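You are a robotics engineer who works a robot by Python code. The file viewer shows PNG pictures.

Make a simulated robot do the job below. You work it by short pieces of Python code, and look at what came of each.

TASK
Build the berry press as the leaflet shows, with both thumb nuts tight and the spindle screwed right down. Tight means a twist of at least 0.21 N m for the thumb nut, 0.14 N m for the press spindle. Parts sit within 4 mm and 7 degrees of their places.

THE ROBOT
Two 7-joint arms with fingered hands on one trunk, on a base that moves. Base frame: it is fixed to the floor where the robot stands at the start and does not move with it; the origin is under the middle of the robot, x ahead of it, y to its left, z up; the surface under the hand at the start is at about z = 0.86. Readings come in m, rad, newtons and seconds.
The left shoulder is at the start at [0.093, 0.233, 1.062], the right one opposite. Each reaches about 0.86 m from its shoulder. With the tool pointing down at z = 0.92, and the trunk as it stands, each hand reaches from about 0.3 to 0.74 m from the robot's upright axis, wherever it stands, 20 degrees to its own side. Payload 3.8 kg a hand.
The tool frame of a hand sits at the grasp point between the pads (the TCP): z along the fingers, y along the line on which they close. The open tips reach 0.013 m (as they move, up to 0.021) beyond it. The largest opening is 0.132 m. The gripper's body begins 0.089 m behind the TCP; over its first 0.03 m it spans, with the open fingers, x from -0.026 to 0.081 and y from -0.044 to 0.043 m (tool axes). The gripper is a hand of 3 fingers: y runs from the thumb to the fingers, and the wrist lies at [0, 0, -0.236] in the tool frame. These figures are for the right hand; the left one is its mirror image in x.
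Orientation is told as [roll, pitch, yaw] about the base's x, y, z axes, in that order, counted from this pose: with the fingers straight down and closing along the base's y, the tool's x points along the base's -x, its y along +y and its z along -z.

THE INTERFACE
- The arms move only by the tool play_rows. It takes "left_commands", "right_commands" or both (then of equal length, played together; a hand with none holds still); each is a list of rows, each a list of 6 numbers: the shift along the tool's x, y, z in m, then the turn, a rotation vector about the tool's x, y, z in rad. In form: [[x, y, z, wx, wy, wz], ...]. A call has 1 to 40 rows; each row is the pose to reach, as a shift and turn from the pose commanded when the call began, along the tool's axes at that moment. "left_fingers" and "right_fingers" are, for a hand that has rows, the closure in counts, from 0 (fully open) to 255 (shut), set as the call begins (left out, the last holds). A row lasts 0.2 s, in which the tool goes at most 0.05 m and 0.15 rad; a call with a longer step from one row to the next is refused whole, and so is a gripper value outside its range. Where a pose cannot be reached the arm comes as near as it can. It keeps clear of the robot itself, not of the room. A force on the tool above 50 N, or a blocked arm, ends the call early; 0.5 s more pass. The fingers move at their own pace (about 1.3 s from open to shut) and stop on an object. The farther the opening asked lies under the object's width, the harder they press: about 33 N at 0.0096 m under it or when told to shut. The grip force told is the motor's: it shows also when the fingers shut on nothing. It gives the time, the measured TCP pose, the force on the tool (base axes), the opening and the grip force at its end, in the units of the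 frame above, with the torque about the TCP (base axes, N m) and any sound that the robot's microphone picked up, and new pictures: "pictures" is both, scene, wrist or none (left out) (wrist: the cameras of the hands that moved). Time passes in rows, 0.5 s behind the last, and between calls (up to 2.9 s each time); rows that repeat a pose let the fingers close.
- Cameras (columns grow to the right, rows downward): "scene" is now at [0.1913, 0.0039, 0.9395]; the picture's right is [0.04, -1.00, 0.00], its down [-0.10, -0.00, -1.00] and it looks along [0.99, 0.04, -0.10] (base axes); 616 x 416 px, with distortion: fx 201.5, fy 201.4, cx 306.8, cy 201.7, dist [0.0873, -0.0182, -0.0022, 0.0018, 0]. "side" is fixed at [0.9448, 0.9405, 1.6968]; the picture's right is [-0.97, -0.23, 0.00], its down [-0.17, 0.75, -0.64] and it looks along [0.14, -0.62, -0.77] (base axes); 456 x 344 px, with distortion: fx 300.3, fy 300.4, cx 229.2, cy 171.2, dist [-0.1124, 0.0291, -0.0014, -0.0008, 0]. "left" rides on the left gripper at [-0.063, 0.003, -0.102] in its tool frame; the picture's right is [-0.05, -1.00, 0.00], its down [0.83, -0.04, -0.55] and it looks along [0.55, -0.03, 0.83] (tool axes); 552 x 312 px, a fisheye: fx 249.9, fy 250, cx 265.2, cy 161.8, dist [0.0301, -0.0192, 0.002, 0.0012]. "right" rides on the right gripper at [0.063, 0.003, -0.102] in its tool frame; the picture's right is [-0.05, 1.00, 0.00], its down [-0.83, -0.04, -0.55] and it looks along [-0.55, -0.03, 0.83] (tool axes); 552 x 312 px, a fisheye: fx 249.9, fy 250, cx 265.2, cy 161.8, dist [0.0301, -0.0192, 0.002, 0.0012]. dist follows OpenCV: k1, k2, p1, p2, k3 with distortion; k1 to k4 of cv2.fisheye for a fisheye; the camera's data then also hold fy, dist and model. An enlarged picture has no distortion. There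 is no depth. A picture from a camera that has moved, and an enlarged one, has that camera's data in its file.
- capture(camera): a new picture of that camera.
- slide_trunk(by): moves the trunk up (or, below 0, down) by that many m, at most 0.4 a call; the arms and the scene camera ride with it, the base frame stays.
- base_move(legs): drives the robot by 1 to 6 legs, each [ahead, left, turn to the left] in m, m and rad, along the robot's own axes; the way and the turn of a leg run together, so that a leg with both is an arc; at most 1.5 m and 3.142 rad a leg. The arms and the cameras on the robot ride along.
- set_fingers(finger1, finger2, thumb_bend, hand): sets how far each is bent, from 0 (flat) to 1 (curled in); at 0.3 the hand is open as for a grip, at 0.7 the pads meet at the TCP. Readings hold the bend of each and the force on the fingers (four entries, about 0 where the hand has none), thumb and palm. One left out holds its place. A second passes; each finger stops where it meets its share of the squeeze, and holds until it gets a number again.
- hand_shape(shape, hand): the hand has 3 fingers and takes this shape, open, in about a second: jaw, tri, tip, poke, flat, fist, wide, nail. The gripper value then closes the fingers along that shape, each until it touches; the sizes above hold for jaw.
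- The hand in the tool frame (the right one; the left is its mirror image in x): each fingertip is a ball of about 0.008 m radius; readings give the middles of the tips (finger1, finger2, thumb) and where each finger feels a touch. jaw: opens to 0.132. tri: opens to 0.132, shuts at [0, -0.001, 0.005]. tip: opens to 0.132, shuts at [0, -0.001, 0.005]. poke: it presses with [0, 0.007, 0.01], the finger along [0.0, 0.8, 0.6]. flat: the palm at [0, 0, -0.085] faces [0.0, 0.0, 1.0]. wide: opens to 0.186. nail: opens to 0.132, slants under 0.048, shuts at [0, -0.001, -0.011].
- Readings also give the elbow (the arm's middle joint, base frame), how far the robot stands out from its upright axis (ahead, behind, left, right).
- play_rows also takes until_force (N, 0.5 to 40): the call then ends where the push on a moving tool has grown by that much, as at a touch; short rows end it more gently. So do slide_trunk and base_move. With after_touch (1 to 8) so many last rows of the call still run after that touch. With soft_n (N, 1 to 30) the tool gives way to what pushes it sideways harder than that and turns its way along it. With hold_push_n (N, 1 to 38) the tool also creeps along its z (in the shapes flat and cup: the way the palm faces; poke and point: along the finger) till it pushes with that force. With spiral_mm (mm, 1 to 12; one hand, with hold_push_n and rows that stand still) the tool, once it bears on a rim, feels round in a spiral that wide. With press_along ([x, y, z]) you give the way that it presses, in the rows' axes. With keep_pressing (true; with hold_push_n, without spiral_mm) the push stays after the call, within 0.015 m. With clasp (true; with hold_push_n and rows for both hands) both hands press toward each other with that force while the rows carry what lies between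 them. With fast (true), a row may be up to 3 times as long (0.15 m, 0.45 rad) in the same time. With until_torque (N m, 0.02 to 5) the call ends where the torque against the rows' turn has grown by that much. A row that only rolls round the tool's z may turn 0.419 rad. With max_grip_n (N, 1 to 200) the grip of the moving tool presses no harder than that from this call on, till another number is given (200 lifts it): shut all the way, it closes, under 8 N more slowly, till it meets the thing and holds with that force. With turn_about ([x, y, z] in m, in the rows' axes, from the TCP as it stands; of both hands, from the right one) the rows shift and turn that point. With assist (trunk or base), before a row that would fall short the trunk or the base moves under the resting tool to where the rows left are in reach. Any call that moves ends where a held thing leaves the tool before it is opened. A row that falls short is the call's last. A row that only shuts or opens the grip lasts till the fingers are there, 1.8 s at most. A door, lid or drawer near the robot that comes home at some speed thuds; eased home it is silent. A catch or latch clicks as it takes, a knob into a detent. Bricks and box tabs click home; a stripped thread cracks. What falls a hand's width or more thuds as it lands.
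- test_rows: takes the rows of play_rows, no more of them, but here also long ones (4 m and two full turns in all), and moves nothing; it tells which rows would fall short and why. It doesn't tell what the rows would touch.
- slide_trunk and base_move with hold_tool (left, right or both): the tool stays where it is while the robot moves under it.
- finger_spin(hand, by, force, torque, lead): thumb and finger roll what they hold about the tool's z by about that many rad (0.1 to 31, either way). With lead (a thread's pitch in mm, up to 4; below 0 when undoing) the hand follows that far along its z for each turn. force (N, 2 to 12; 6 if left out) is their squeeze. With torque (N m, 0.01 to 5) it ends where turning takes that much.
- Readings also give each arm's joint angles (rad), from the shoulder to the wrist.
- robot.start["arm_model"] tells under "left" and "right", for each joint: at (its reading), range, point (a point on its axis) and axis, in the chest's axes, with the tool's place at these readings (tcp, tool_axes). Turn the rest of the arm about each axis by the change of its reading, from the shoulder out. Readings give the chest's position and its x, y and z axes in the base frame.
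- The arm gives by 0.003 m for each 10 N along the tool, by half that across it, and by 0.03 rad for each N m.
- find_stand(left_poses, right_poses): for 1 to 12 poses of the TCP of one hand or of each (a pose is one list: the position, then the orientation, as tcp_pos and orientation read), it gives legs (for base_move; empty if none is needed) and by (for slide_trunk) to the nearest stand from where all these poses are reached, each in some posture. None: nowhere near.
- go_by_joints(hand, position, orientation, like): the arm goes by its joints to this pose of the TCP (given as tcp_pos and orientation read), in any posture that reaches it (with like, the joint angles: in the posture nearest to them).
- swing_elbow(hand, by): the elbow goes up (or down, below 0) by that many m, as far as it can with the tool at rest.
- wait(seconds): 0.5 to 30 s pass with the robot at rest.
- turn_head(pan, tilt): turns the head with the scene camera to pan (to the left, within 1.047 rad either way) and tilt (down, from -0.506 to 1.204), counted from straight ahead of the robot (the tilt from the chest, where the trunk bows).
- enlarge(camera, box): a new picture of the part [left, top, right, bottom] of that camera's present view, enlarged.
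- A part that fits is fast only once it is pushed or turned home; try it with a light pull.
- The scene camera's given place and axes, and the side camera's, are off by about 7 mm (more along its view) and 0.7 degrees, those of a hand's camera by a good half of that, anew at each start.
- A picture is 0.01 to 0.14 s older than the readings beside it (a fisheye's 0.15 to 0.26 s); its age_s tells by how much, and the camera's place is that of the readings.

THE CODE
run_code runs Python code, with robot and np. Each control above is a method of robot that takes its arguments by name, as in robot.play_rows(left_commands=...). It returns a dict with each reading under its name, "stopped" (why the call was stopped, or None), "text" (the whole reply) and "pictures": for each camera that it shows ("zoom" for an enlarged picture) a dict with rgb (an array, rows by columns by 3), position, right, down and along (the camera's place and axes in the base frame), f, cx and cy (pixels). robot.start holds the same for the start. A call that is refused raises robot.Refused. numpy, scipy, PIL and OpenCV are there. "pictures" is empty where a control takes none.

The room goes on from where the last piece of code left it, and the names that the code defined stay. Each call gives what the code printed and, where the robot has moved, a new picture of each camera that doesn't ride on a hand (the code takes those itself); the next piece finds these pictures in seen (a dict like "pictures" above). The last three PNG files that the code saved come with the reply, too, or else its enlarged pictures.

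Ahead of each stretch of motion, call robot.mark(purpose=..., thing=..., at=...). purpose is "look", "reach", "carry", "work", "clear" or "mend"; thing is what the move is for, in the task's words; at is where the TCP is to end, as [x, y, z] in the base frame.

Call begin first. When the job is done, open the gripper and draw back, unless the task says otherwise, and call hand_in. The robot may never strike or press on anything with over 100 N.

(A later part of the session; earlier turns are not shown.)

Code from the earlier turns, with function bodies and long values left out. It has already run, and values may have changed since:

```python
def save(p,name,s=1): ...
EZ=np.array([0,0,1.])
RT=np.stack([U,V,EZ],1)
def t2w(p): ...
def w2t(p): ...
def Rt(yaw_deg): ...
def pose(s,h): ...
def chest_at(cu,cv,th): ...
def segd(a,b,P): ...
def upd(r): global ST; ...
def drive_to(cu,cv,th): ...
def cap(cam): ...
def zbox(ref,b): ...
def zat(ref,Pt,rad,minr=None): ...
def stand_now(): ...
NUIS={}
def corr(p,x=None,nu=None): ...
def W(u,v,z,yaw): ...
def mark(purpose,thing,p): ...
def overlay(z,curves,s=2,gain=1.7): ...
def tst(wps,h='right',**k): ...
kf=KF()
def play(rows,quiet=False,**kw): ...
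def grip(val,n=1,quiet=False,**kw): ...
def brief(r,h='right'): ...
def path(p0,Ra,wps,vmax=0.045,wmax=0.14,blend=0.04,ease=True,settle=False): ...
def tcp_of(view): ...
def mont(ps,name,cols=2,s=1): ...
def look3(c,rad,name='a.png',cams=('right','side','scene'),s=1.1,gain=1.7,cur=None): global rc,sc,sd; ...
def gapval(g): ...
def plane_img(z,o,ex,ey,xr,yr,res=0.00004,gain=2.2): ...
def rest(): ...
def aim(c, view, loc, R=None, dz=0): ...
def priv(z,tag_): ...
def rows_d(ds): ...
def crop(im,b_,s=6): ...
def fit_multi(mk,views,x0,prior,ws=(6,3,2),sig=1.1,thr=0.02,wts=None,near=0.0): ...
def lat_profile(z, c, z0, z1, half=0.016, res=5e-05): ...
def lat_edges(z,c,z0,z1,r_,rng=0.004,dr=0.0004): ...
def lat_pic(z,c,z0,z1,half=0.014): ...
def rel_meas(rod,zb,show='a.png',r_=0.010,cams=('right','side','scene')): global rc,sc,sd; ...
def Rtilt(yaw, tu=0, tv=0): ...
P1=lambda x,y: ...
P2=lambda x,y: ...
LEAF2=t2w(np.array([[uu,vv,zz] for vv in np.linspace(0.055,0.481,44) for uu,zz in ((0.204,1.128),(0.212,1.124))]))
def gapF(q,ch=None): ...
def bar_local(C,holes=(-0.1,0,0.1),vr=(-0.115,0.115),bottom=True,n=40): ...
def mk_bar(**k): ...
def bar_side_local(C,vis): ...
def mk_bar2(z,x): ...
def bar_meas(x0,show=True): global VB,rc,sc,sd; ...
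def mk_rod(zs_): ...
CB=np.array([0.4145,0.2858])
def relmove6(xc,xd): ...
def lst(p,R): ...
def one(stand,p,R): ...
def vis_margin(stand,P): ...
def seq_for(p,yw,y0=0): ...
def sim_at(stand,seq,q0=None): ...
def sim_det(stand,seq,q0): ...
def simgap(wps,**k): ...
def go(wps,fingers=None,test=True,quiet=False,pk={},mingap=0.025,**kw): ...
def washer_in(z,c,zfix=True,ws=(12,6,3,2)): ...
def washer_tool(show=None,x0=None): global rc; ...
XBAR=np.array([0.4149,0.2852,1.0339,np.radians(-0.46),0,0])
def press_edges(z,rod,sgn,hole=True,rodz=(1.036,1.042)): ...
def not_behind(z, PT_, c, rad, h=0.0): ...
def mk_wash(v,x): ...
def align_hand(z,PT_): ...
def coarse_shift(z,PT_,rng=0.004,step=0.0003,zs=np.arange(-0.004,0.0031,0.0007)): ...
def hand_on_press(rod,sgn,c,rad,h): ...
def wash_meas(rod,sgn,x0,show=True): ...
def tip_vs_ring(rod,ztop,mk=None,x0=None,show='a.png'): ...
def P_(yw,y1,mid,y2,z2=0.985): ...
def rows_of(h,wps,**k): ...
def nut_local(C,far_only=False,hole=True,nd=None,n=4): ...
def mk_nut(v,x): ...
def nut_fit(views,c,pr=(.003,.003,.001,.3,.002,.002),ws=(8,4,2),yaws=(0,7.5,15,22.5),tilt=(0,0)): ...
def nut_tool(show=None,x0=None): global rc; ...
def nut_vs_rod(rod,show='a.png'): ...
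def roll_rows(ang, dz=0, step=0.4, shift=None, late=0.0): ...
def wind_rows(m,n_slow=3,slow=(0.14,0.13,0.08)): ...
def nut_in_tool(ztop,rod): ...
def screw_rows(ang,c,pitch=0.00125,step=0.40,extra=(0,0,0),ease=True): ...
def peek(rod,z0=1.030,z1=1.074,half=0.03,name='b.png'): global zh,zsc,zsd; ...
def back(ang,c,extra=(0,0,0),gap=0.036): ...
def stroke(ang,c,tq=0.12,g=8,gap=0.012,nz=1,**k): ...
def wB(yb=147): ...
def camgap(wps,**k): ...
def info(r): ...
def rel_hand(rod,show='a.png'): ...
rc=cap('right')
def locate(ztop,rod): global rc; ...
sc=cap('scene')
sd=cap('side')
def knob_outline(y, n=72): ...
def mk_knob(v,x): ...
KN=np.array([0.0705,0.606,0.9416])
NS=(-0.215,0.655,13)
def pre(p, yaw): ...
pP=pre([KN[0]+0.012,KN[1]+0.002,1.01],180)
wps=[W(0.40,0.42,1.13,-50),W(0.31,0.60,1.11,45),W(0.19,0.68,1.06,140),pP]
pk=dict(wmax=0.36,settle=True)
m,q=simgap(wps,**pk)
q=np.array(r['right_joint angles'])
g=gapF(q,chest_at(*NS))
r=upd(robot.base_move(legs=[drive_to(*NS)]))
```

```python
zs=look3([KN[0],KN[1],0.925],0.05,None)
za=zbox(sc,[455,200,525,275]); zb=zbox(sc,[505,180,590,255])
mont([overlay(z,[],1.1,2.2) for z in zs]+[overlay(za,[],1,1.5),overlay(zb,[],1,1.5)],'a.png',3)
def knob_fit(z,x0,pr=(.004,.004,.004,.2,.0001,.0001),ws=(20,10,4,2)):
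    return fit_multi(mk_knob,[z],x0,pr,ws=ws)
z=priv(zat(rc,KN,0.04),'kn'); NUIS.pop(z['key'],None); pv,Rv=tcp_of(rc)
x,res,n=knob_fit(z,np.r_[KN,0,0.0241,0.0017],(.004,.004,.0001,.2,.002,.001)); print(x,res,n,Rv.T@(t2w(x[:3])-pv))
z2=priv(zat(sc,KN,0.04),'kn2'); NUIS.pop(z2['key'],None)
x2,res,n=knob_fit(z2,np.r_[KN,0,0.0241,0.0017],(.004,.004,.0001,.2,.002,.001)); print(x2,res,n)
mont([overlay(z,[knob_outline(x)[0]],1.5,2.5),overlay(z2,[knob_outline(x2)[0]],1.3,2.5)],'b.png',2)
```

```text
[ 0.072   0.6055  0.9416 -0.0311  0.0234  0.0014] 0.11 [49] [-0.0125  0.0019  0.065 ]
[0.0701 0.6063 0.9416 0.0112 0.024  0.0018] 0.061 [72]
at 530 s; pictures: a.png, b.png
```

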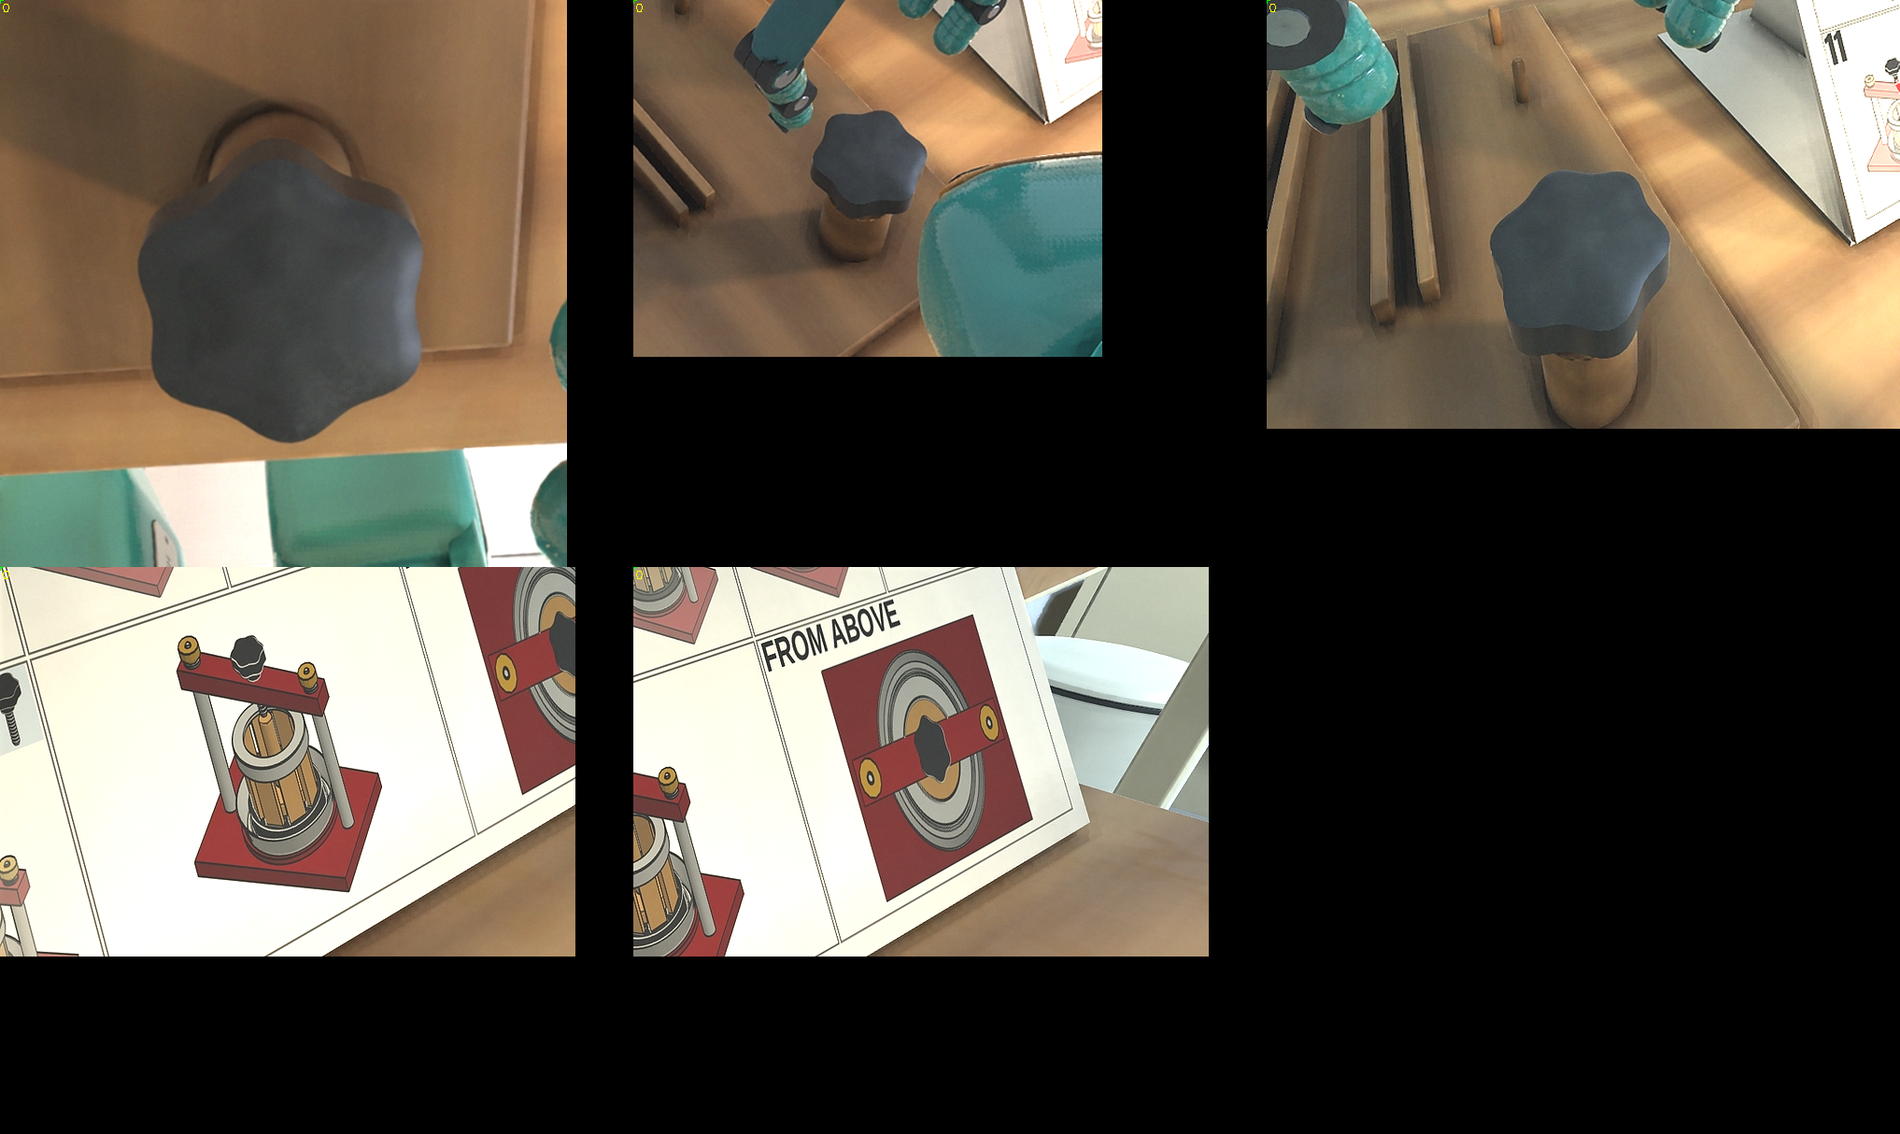

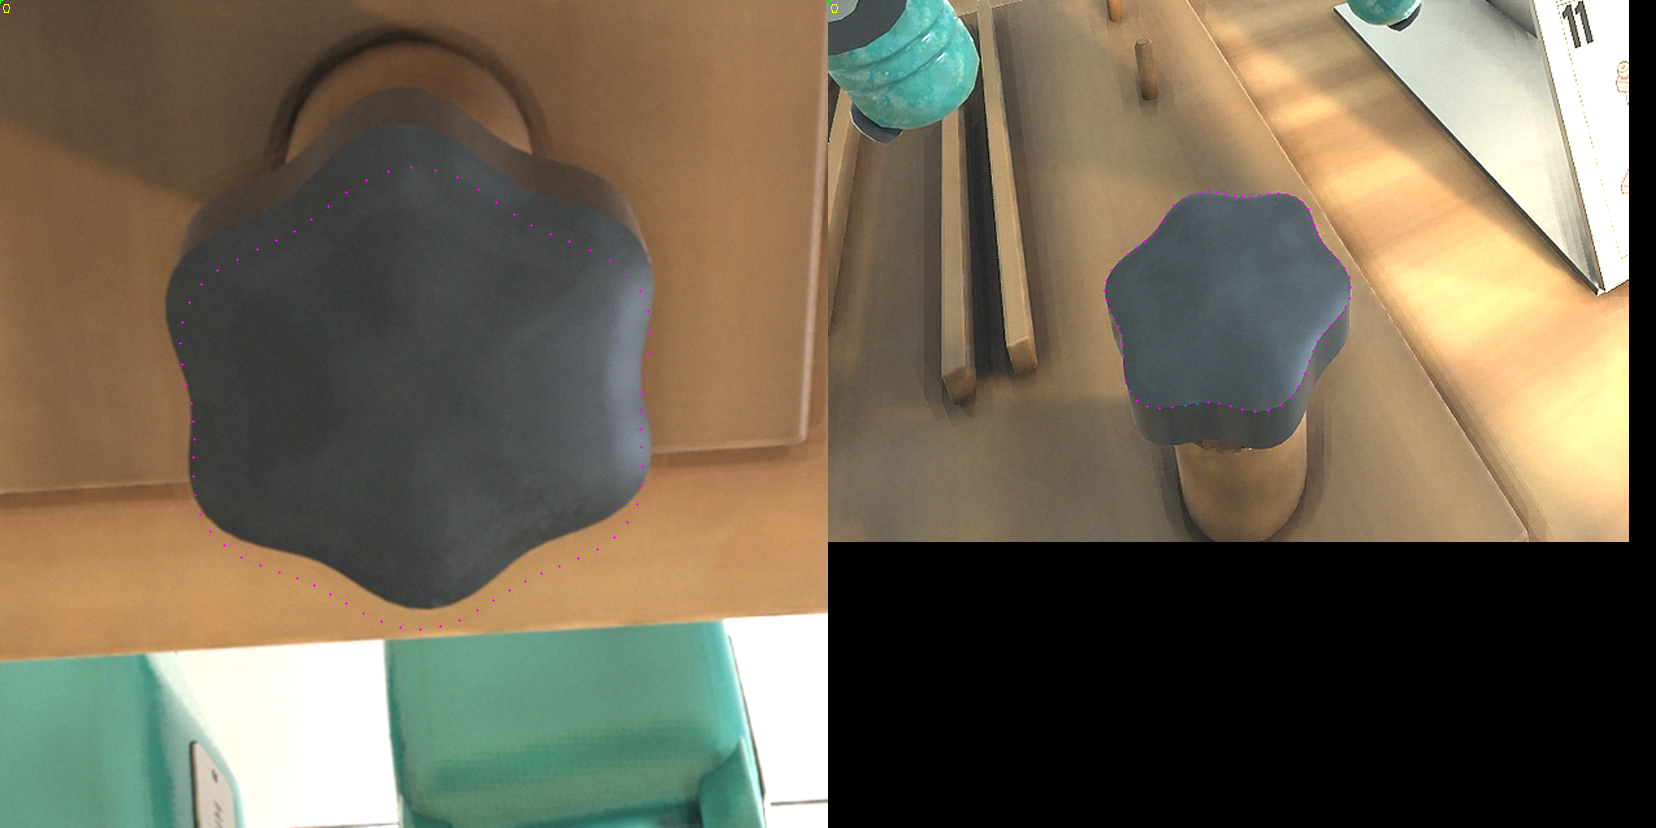

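```python
x,res,n=knob_fit(z,np.r_[0.0755,0.606,0.9416,0,0.024,0.0018],(.004,.004,.0001,.2,.002,.001),ws=(12,6,3,2)); print('hand',x,res,n,Rv.T@(t2w(x[:3])-pv))
z3=priv(zat(sd,KN,0.04),'kn3'); NUIS.pop(z3['key'],None)
x3,res,n=knob_fit(z3,np.r_[KN,0,0.024,0.0018],(.004,.004,.0001,.2,.002,.001),ws=(10,5,3,2)); print('side',x3,res,n)
mont([overlay(z,[knob_outline(x)[0]],1.5,2.5),overlay(z3,[knob_outline(x3)[0]],2.3,2.5)],'b.png',2)
print(w2t(corr(z2)['position']),w2t(pv))
```

```text
hand [0.0753 0.6056 0.9416 0.0117 0.0238 0.0018] 0.036 [72] [-0.0092  0.0018  0.065 ]
side [0.0703 0.6061 0.9416 0.0134 0.0241 0.0017] 0.089 [69]
[-0.018   0.6308  1.0692] [0.0847 0.6074 1.0065]
at 530 s; pictures: b.png
```

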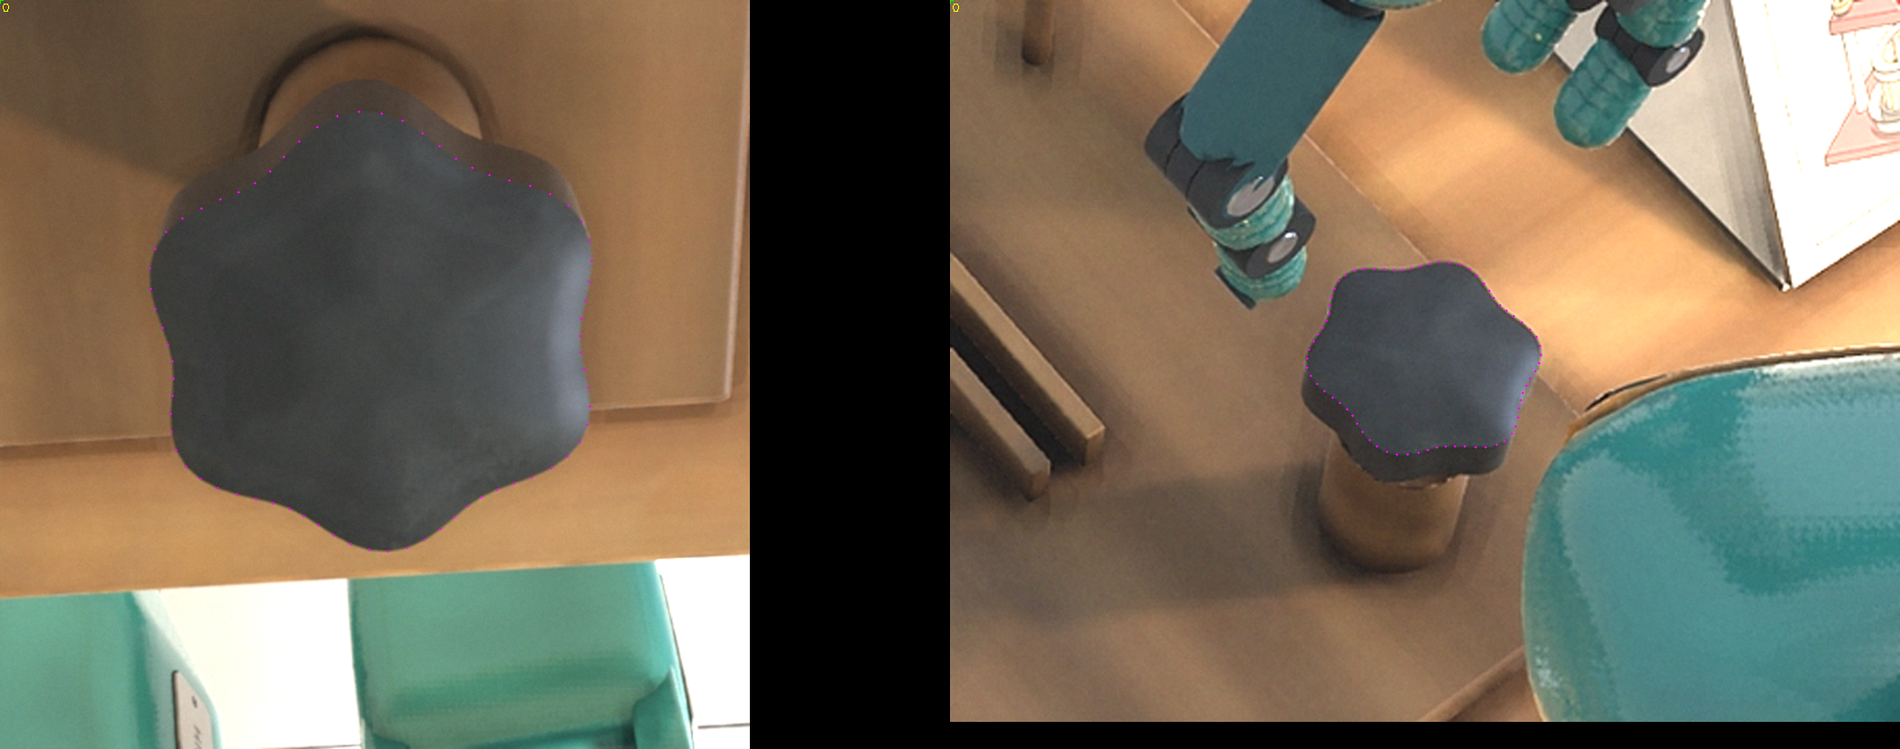

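```python
KA,KB=0.0241,0.00175
def knob_tool(c,show=None,ws=(14,7,3,2)):
    global rc
    rc=cap('right'); pv,Rv=tcp_of(rc); z=priv(zat(rc,c[:3],0.04),'kn'); NUIS.pop(z['key'],None)
    x,res,n=knob_fit(z,np.r_[c[:4],KA,KB],(.004,.004,.004,.2,1e-5,1e-5),ws=ws); loc=Rv.T@(t2w(x[:3])-pv)
    print('knob',x[:3],np.degrees(x[3]).round(1),res,n,'in tool mm',(loc*1000).round(1))
    if show: save(overlay(z,[knob_outline(x)[0]],1.3,2.5),show)
    return x,loc
x,loc=knob_tool(x)
d=loc-np.array([-0.0003,0,-0.0012]); tgp=kf.p+kf.R@d; Rg=Rt(180.7); print(w2t(tgp))
r=go([(tgp+[0,0,0.03],Rg),(tgp,Rg)],pk=dict(vmax=0.022,settle=True,blend=0.015)); r=rest(); brief(r); print(r['right_joint angles'],gapF(r['right_joint angles']))
pv,Rv=tcp_of(cap('right')); x,loc=knob_tool(np.r_[w2t(pv+Rv@[0,0,-0.001]),x[3]],'b.png',ws=(24,12,6,3,2))
zs=look3([KN[0],KN[1],0.925],0.06,gain=2.2)
```

```text
knob [0.0744 0.6056 0.9395] 0.7 0.04 [71] in tool mm [-10.2   1.7  67.1]
[0.0737 0.607  0.9389]
   KF reset [-0.0005  0.0001  0.0065 -0.0049 -0.0117  0.0027]
t=532.1 tcp [0.0733 0.6067 0.9454] ori [  -0.2    0.7 -179.1] F [ 0.7 -0.6 -0.1] Tq [ 0.01 -0.02  0.  ] gap 0.0631 grip 0.1 elb z 1.282 q7 -2.72 leaf 0.130
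   cmdT [0.0733 0.6067 0.9454] innov mm [-0.4 -0.3  6.5] mrad [  4.2 -11.9   2.7]
t=532.6 tcp [0.0733 0.6066 0.9452] ori [  -0.1    0.6 -179.1] F [-0.4 -0.4 -0.4] Tq [-0.01 -0.01 -0.01] gap 0.0631 grip 0.1 elb z 1.282 q7 -2.72 leaf 0.130
[1.782, 0.988, -1.616, 2.421, 1.571, -1.232, -2.721] {'fore': np.float64(0.09), 'hand': np.float64(0.137), 'elbow': np.float64(0.104), 'upper': np.float64(0.099)}
knob [0.0724 0.6062 0.9382] 0.5 0.043 [64] in tool mm [-1.4  0.1  4.6]
at 533 s; pictures: scene, side, b.png, a.png
```

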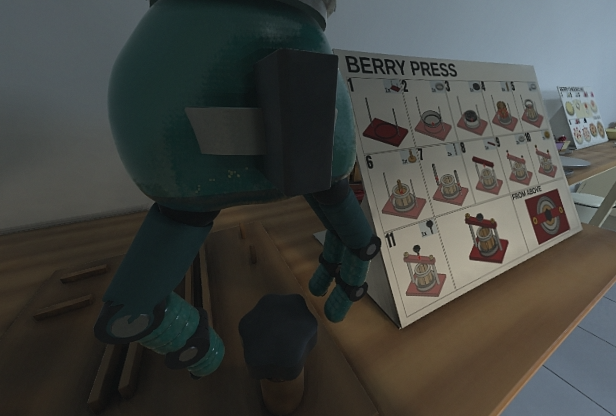

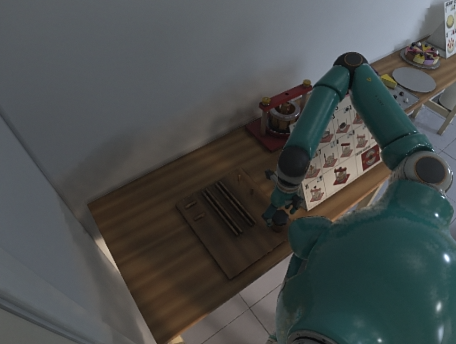

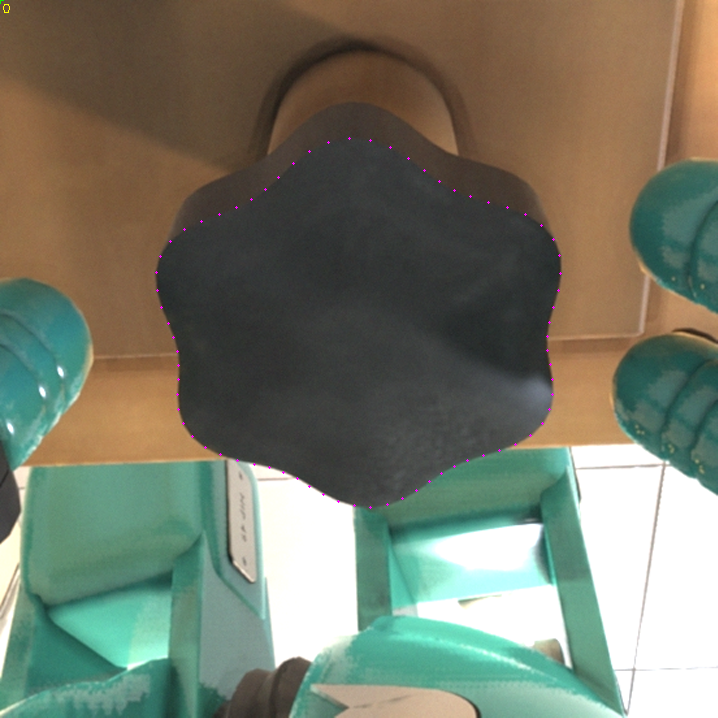

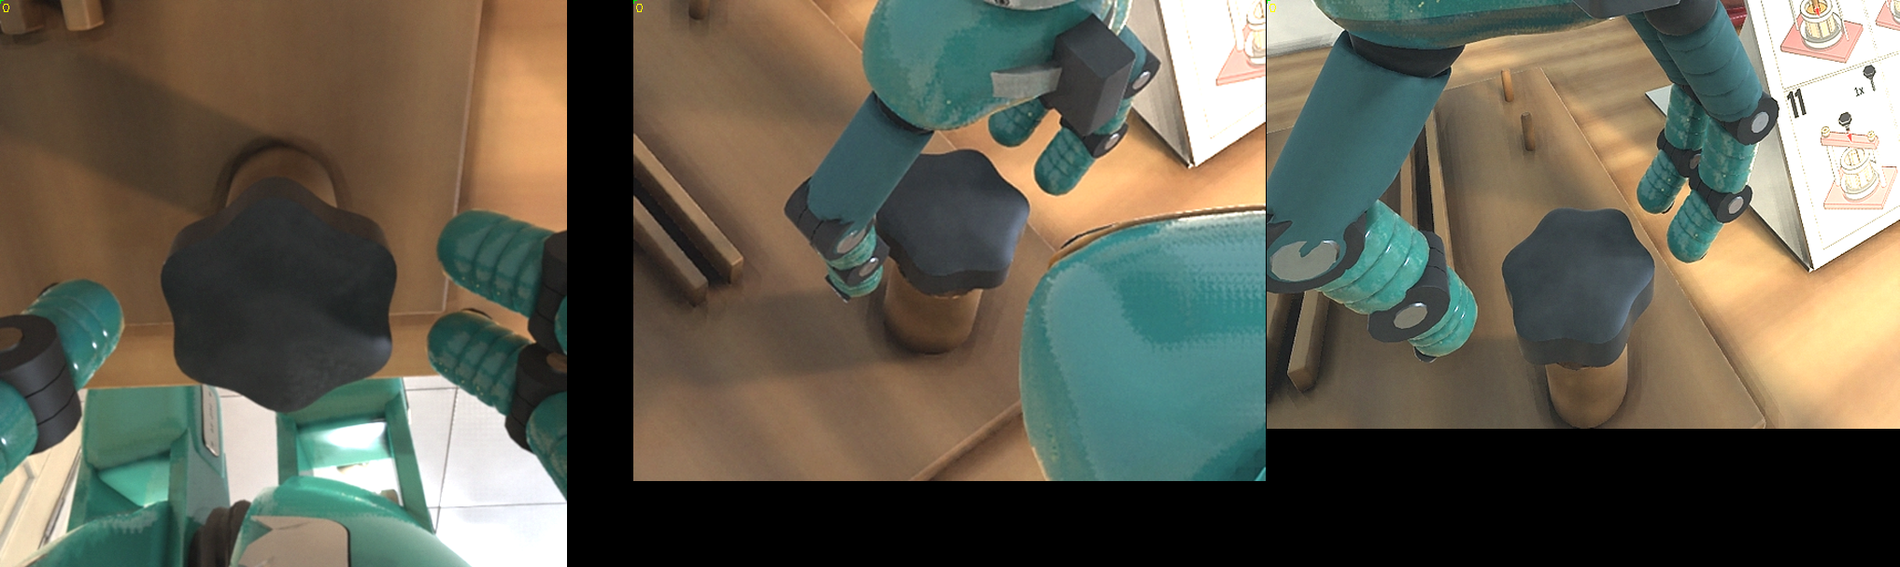

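```python
d=loc-np.array([-0.0003,0,-0.0012]); tgp=kf.p+kf.R@d
r=go([(tgp,Rt(180.7))],pk=dict(vmax=0.005)); r=rest(); brief(r)
pv,Rv=tcp_of(cap('right')); x,loc=knob_tool(np.r_[w2t(pv+Rv@[0,0,-0.001]),x[3]],None,ws=(24,12,6,3,2))
zs=look3([KN[0],KN[1],0.925],0.06,gain=2.2); print(r['right_fingertips'])
```

```text
t=533.6 tcp [0.0733 0.6075 0.9396] ori [   0.1   -0.2 -179.7] F [-0.4 -0.9  0. ] Tq [0.02 0.01 0.  ] gap 0.0631 grip 0.1 elb z 1.276 q7 -2.72 leaf 0.129
   cmdT [0.0726 0.6069 0.9395] innov mm [1.  1.  0.1] mrad [-2.   3.  -6.3]
t=534.1 tcp [0.0734 0.6076 0.9396] ori [   0.1   -0.2 -179.7] F [ 0.2 -0.4 -0.4] Tq [ 0.01 -0.02  0.01] gap 0.0631 grip 0.1 elb z 1.276 q7 -2.72 leaf 0.129
knob [0.0733 0.6063 0.9403] 0.5 0.038 [61] in tool mm [-0.1  0.5 -1.3]
[[0.0119, 0.04, 0.0056], [-0.0125, 0.0403, 0.0047], [-0.0003, -0.0413, 0.0045]]
at 534 s; pictures: scene, side, a.png
```

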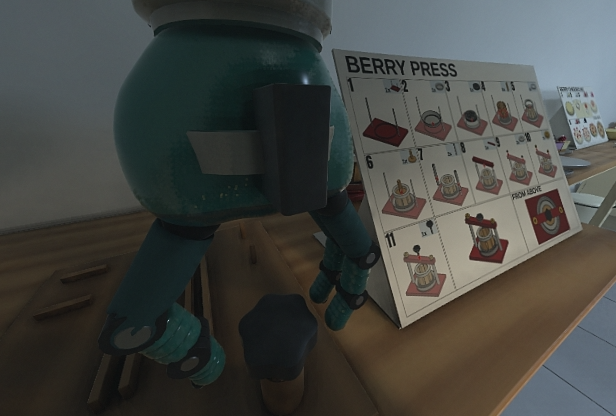

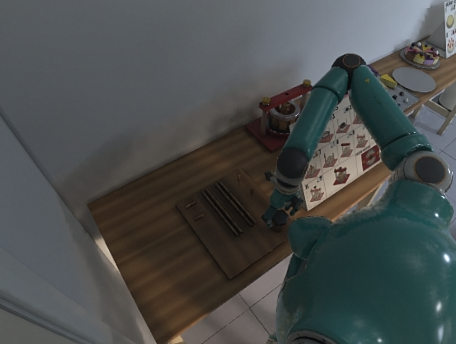

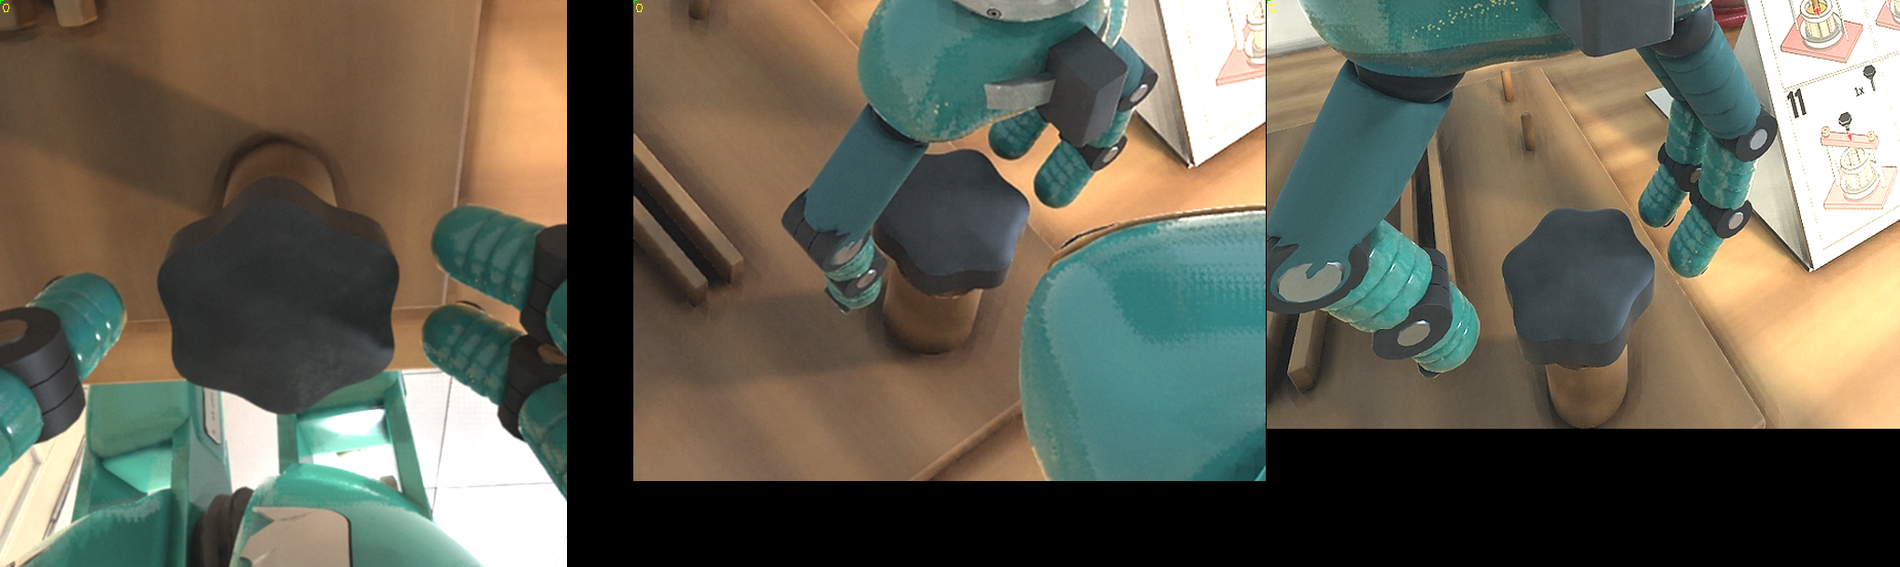

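```python
r=grip(gapval(0.036),n=3,max_grip_n=12); r=rest(); brief(r); info(r); print(r['right_touch'])
pv,Rv=tcp_of(cap('right')); x,loc=knob_tool(np.r_[w2t(pv+Rv@[0,0,-0.001]),x[3]],'b.png',ws=(14,7,3,2))
zs=look3([KN[0],KN[1],0.925],0.06,gain=2.2)
```

```text
grip: stop None gap 0.0431 N 11.3 tips [[0.0119, 0.0296, 0.0049], [-0.011, 0.0303, 0.0047], [-0.0002, -0.0291, 0.0036]] ff [4.7, 5.5, 0.0, 0.0, 10.0, 0.1] bend [0.57, 0.57, 0.57] F [-0.2  0.4 -0.4]
t=535.8 tcp [0.0734 0.6076 0.9395] ori [   0.1   -0.2 -179.7] F [ 0.8 -0.3 -0.7] Tq [-0.02  0.01 -0.04] gap 0.043 grip 12.2 elb z 1.273 q7 -2.72 leaf 0.129
   mean F [-0.1  0.  -0.4] tips [[11.9, 29.6, 4.9], [-11.0, 30.3, 4.7], [-0.2, -29.1, 3.6]] ff [4.7, 5.5, 0.1, 0.0, 10.0, 0.0] None
[[0.0083, 0.0239, 0.0038], [-0.0092, 0.0248, 0.0054], [-0.0007, -0.023, 0.0046]]
knob [0.0735 0.6041 0.9407] 2.2 0.098 [39] in tool mm [ 0.   2.5 -1.9]
at 536 s; pictures: scene, side, b.png, a.png
```

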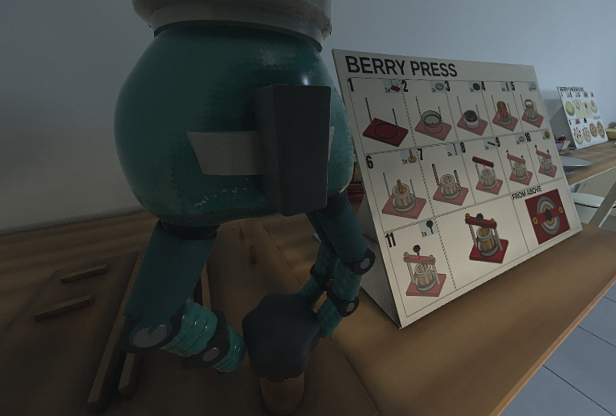

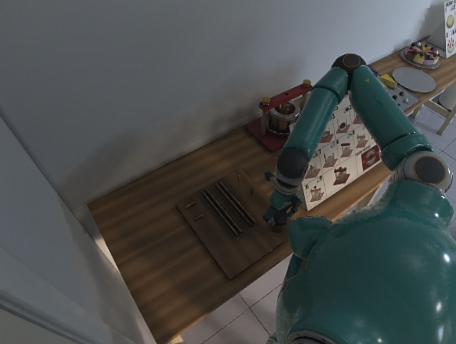

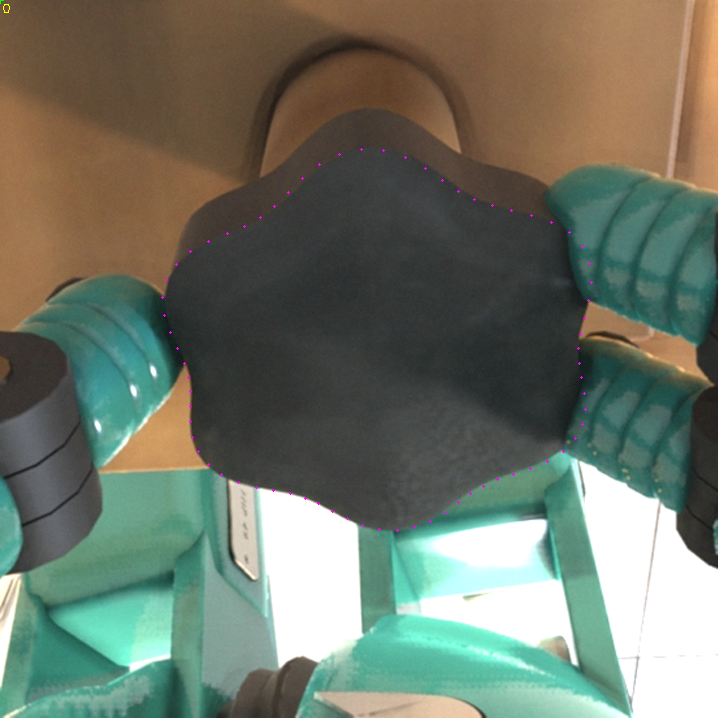

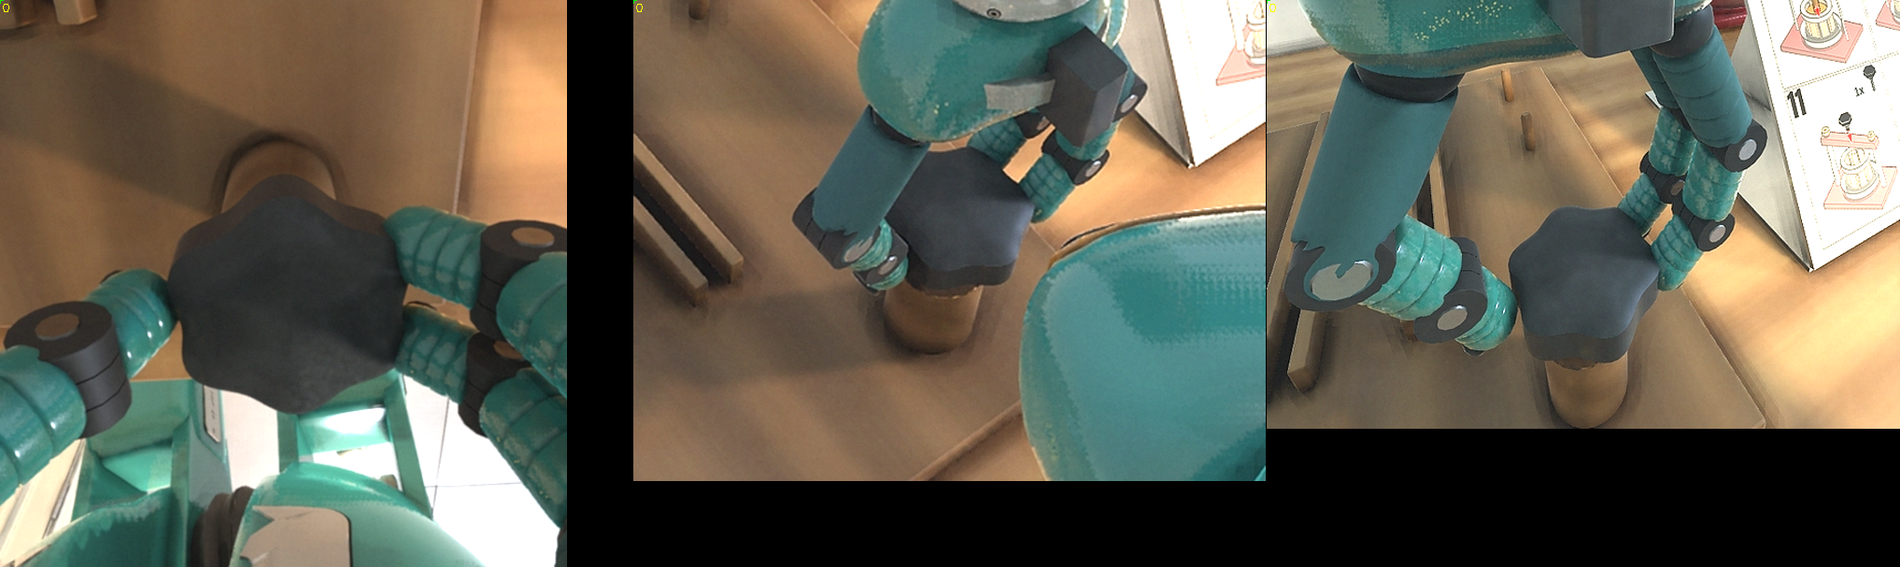

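```python
mark('carry','press spindle',[CB[0],CB[1],1.058])
r=play(rows_d([(0,0,d) for d in (0.006,0.016,0.03,0.046,0.062,0.074,0.08)])); r=rest(); brief(r); info(r)
p,R=pose(r,'right'); cS=w2t(p)
zs=look3([cS[0],cS[1],cS[2]-0.035],0.05,gain=2.2)
```

```text
t=538.1 tcp [0.0722 0.6061 1.0212] ori [   0.1   -0.2 -179.7] F [-0.3 -0.4 -0.7] Tq [ 0.02 -0.02  0.01] gap 0.043 grip 12.0 elb z 1.323 q7 -2.81 leaf 0.143
   cmdT [0.0729 0.6071 1.0198] innov mm [-0.8 -1.1  1.7] mrad [-0.6  0.9 -2. ]
t=538.6 tcp [0.0722 0.606  1.0211] ori [   0.1   -0.2 -179.7] F [-0.6  0.5 -0.3] Tq [-0.01 -0.01  0.  ] gap 0.043 grip 12.6 elb z 1.323 q7 -2.81 leaf 0.143
   mean F [-0.2  0.  -0.6] tips [[11.9, 29.6, 4.9], [-11.0, 30.3, 4.7], [-0.2, -29.1, 3.6]] ff [4.8, 5.5, 0.1, 0.0, 10.0, 0.1] None
at 539 s; pictures: scene, side, a.png
```

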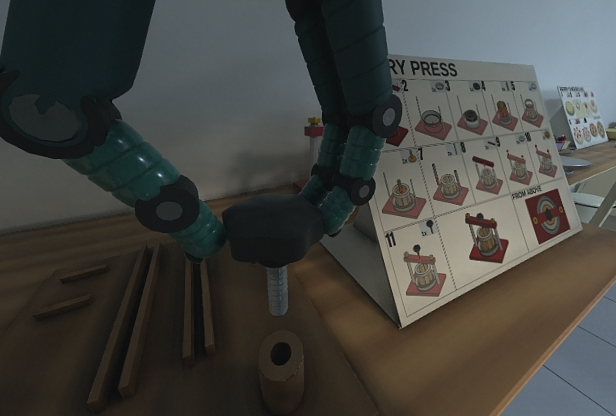

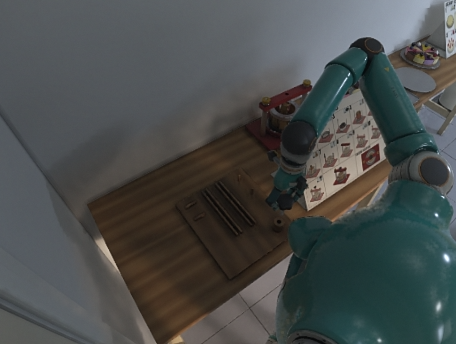

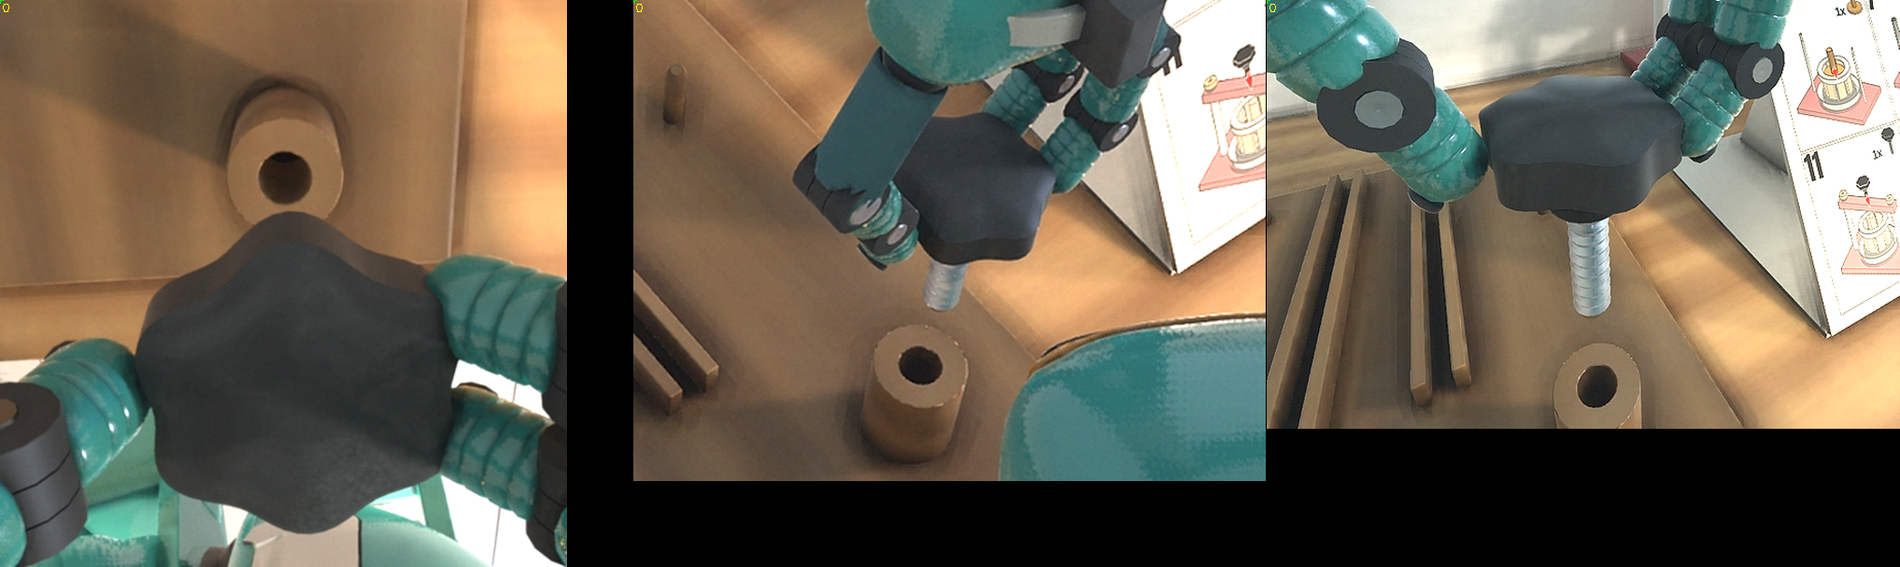

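```python
zh,zsd,zsc=zs
zsc2=zat(sc,[0.0705,0.605,0.975],0.05); zsd2=zat(sd,[0.0705,0.605,0.975],0.035)
def lat2(z,c,z0,z1,half,res=0.0001):
    q=corr(z); cw=t2w([c[0],c[1],0]); d=cw-q['position']; d[2]=0; d/=np.linalg.norm(d); e=np.cross(d,EZ)
    print('view dir',(d@RT).round(3))
    return plane_img(z,cw+[0,0,(z0+z1)/2],e,EZ,(-half,half),(-(z1-z0)/2,(z1-z0)/2),res=res,gain=1.9)
mont([lat2(zsc2,[0.0705,0.605],0.93,1.04,0.03),lat2(zsd2,[0.0705,0.605],0.93,1.04,0.03)],'a.png',2)
for z_ in (zsc2,zsd2):
    for zz in (0.985,0.975,0.965,0.957):
        o,rr,e,s_=lat_edges(z_,[0.0705,0.605],zz-0.002,zz+0.002,0.0058,rng=0.005,dr=0.0006); print(z_['cam'],zz,round(o*1000,2),round(rr*1000,2),(e@RT).round(3))
pv,Rv=tcp_of(cap('right')); x,loc=knob_tool(np.r_[w2t(pv+Rv@[0,0.002,-0.001]),x[3]],None,ws=(14,7,3,2))
for ref in (sc,sd):
    z_=priv(zat(ref,[0.0705,0.605,1.021],0.035),'kk'); NUIS.pop(z_['key'],None)
    print(knob_fit(z_,np.r_[0.0705,0.604,1.0215,x[3],KA,KB],(.004,.004,.003,.2,1e-5,1e-5),ws=(16,8,4,2)))
```

```text
view dir [ 0.961 -0.275  0.   ]
view dir [ 0.602 -0.798  0.   ]
scene 0.985 0.65 5.9 [-0.275 -0.961  0.   ]
scene 0.975 0.4 5.85 [-0.275 -0.961  0.   ]
scene 0.965 0.15 5.9 [-0.275 -0.961  0.   ]
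scene 0.957 -0.0 5.95 [-0.275 -0.961  0.   ]
side 0.985 -4.85 5.55 [-0.798 -0.602  0.   ]
side 0.975 0.45 5.3 [-0.798 -0.602  0.   ]
side 0.965 0.7 6.0 [-0.798 -0.602  0.   ]
side 0.957 1.15 5.45 [-0.798 -0.602  0.   ]
knob [0.0719 0.603  1.0218] 1.5 0.05 [37] in tool mm [ 0.3  2.8 -2.4]
(array([ 0.0684,  0.6035,  1.0234, -0.0102,  0.0241,  0.0017]), 0.08, [49])
(array([0.0676, 0.6066, 1.0172, 0.0071, 0.0241, 0.0017]), 0.204, [43])
at 539 s; pictures: a.png
```

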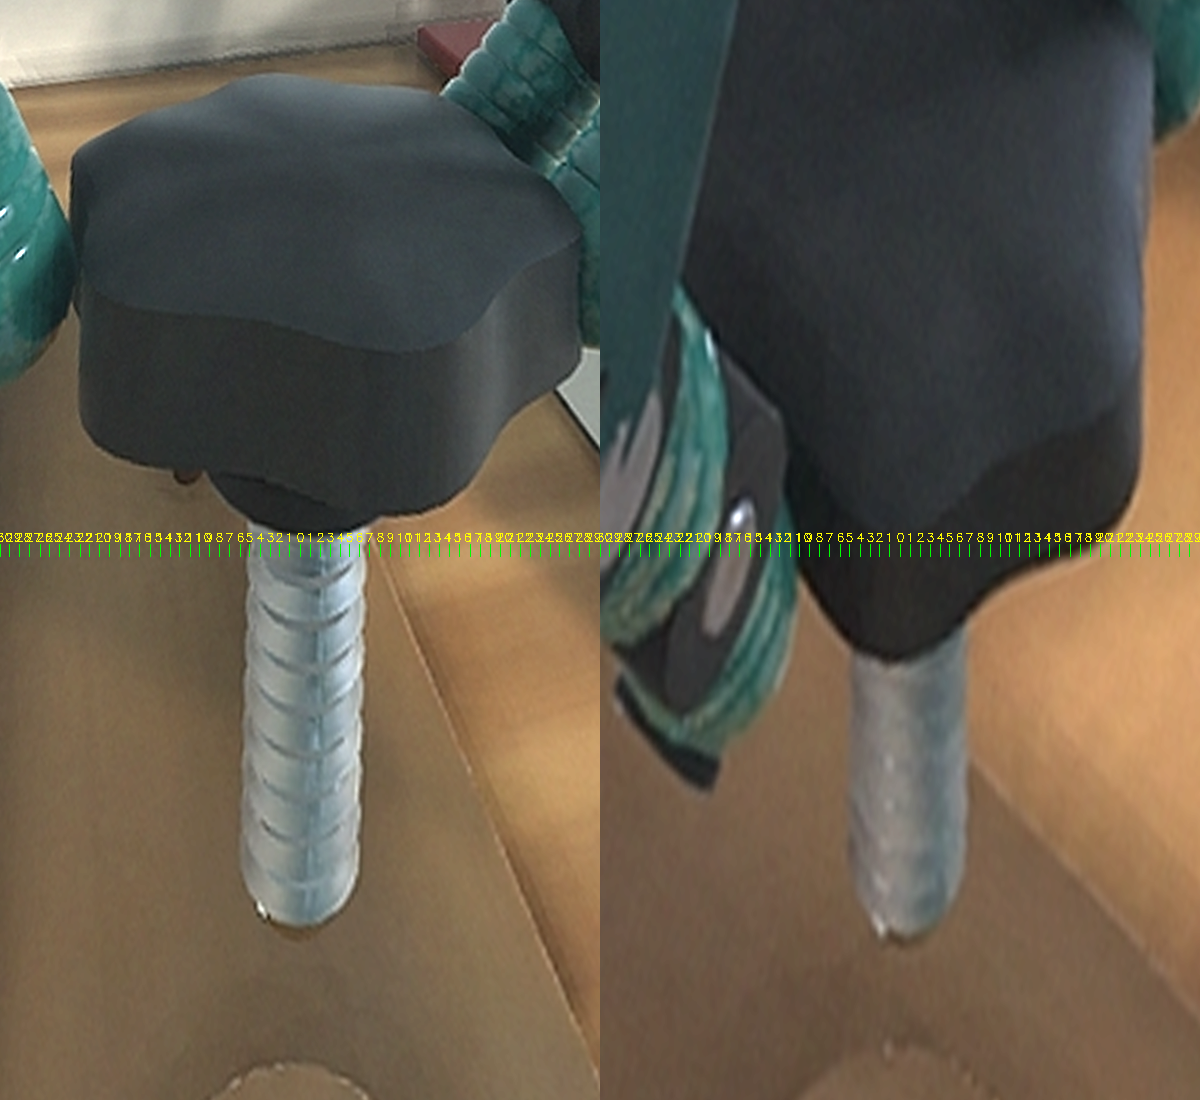

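```python
TIPT=np.array([-0.00035,0.00065,0.0695])
for yr in (95,85,75):
    Rg=Rt(yr); tg=t2w([XBAR[0]+0.001,XBAR[1],1.034+0.024])-Rg@TIPT
    wps=[W(0.10,0.615,1.05,175),W(0.22,0.64,1.10,150),W(0.35,0.54,1.14,120),W(0.385,0.38,1.145,yr+8),(tg,Rg)]
    m,q=simgap(wps); mt=min(segd(p,p+R@[0,0,0.07],LEAF2) for p,R in path(kf.p,kf.R,wps))
    print(yr,tst(wps),m,q.round(2),camgap(wps),'shaft gap',round(mt,3),w2t(tg))
```

```text
95 right hand would fall short: row 16 (row 16: joint 7 at its end (1 is at the shoulder); short by 0.014 m and 0.017 rad; another posture of the arm reaches the last pose; with assist the robot looks fo 0.086 [ 1.75  1.24 -1.39  0.79  1.73 -1.8  -3.  ] 0.113 shaft gap 0.131 [0.4166 0.2849 1.1275]
85 every row is in reach 0.086 [ 1.88  1.24 -1.7   0.79  1.93 -1.71 -2.91] 0.113 shaft gap 0.131 [0.4165 0.2848 1.1275]
75 every row is in reach 0.086 [ 1.89  1.24 -1.72  0.79  1.94 -1.7  -2.74] 0.113 shaft gap 0.131 [0.4164 0.2847 1.1275]
at 539 s; pictures: scene, side
```

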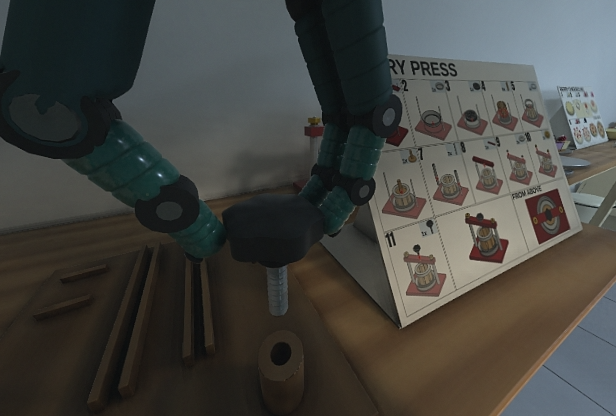

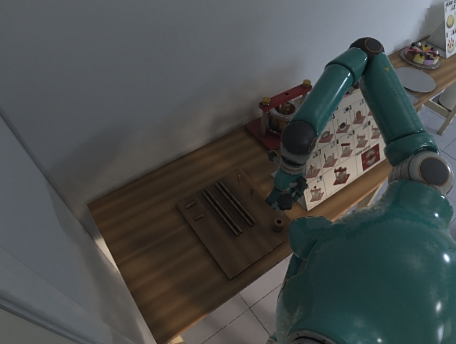

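```python
r=go(wps,pk=dict(settle=True))
r=upd(robot.turn_head(pan=-0.25,tilt=0.25)); kf.update(r); brief(r); info(r)
zs=look3([CB[0],CB[1],1.06],0.05); print(w2t(corr(sc)['position']))
```

```text
t=543.2 tcp [0.4176 0.2856 1.1259] ori [-0.2 -0.1 75. ] F [ 0.6  0.4 -1.1] Tq [-0.03  0.02  0.02] gap 0.0428 grip 11.8 elb z 1.317 q7 -2.74 leaf 0.198
   cmdT [0.4167 0.2849 1.1273] innov mm [ 1.1  0.9 -1.6] mrad [ 0.9 -4.4  0.5]
t=544.5 tcp [0.4174 0.2854 1.126 ] ori [-0.2 -0.1 75. ] F [ 0.8  0.9 -0.1] Tq [-0.01  0.   -0.02] gap 0.0428 grip 12.2 elb z 1.317 q7 -2.74 leaf 0.198
   mean F None tips [[11.9, 29.6, 4.9], [-11.0, 30.3, 4.7], [-0.2, -29.1, 3.6]] ff [4.6, 5.5, 0.1, 0.0, 9.6, 0.0] None
[-0.0035  0.6766  1.0874]
at 544 s; pictures: scene, side, a.png
```

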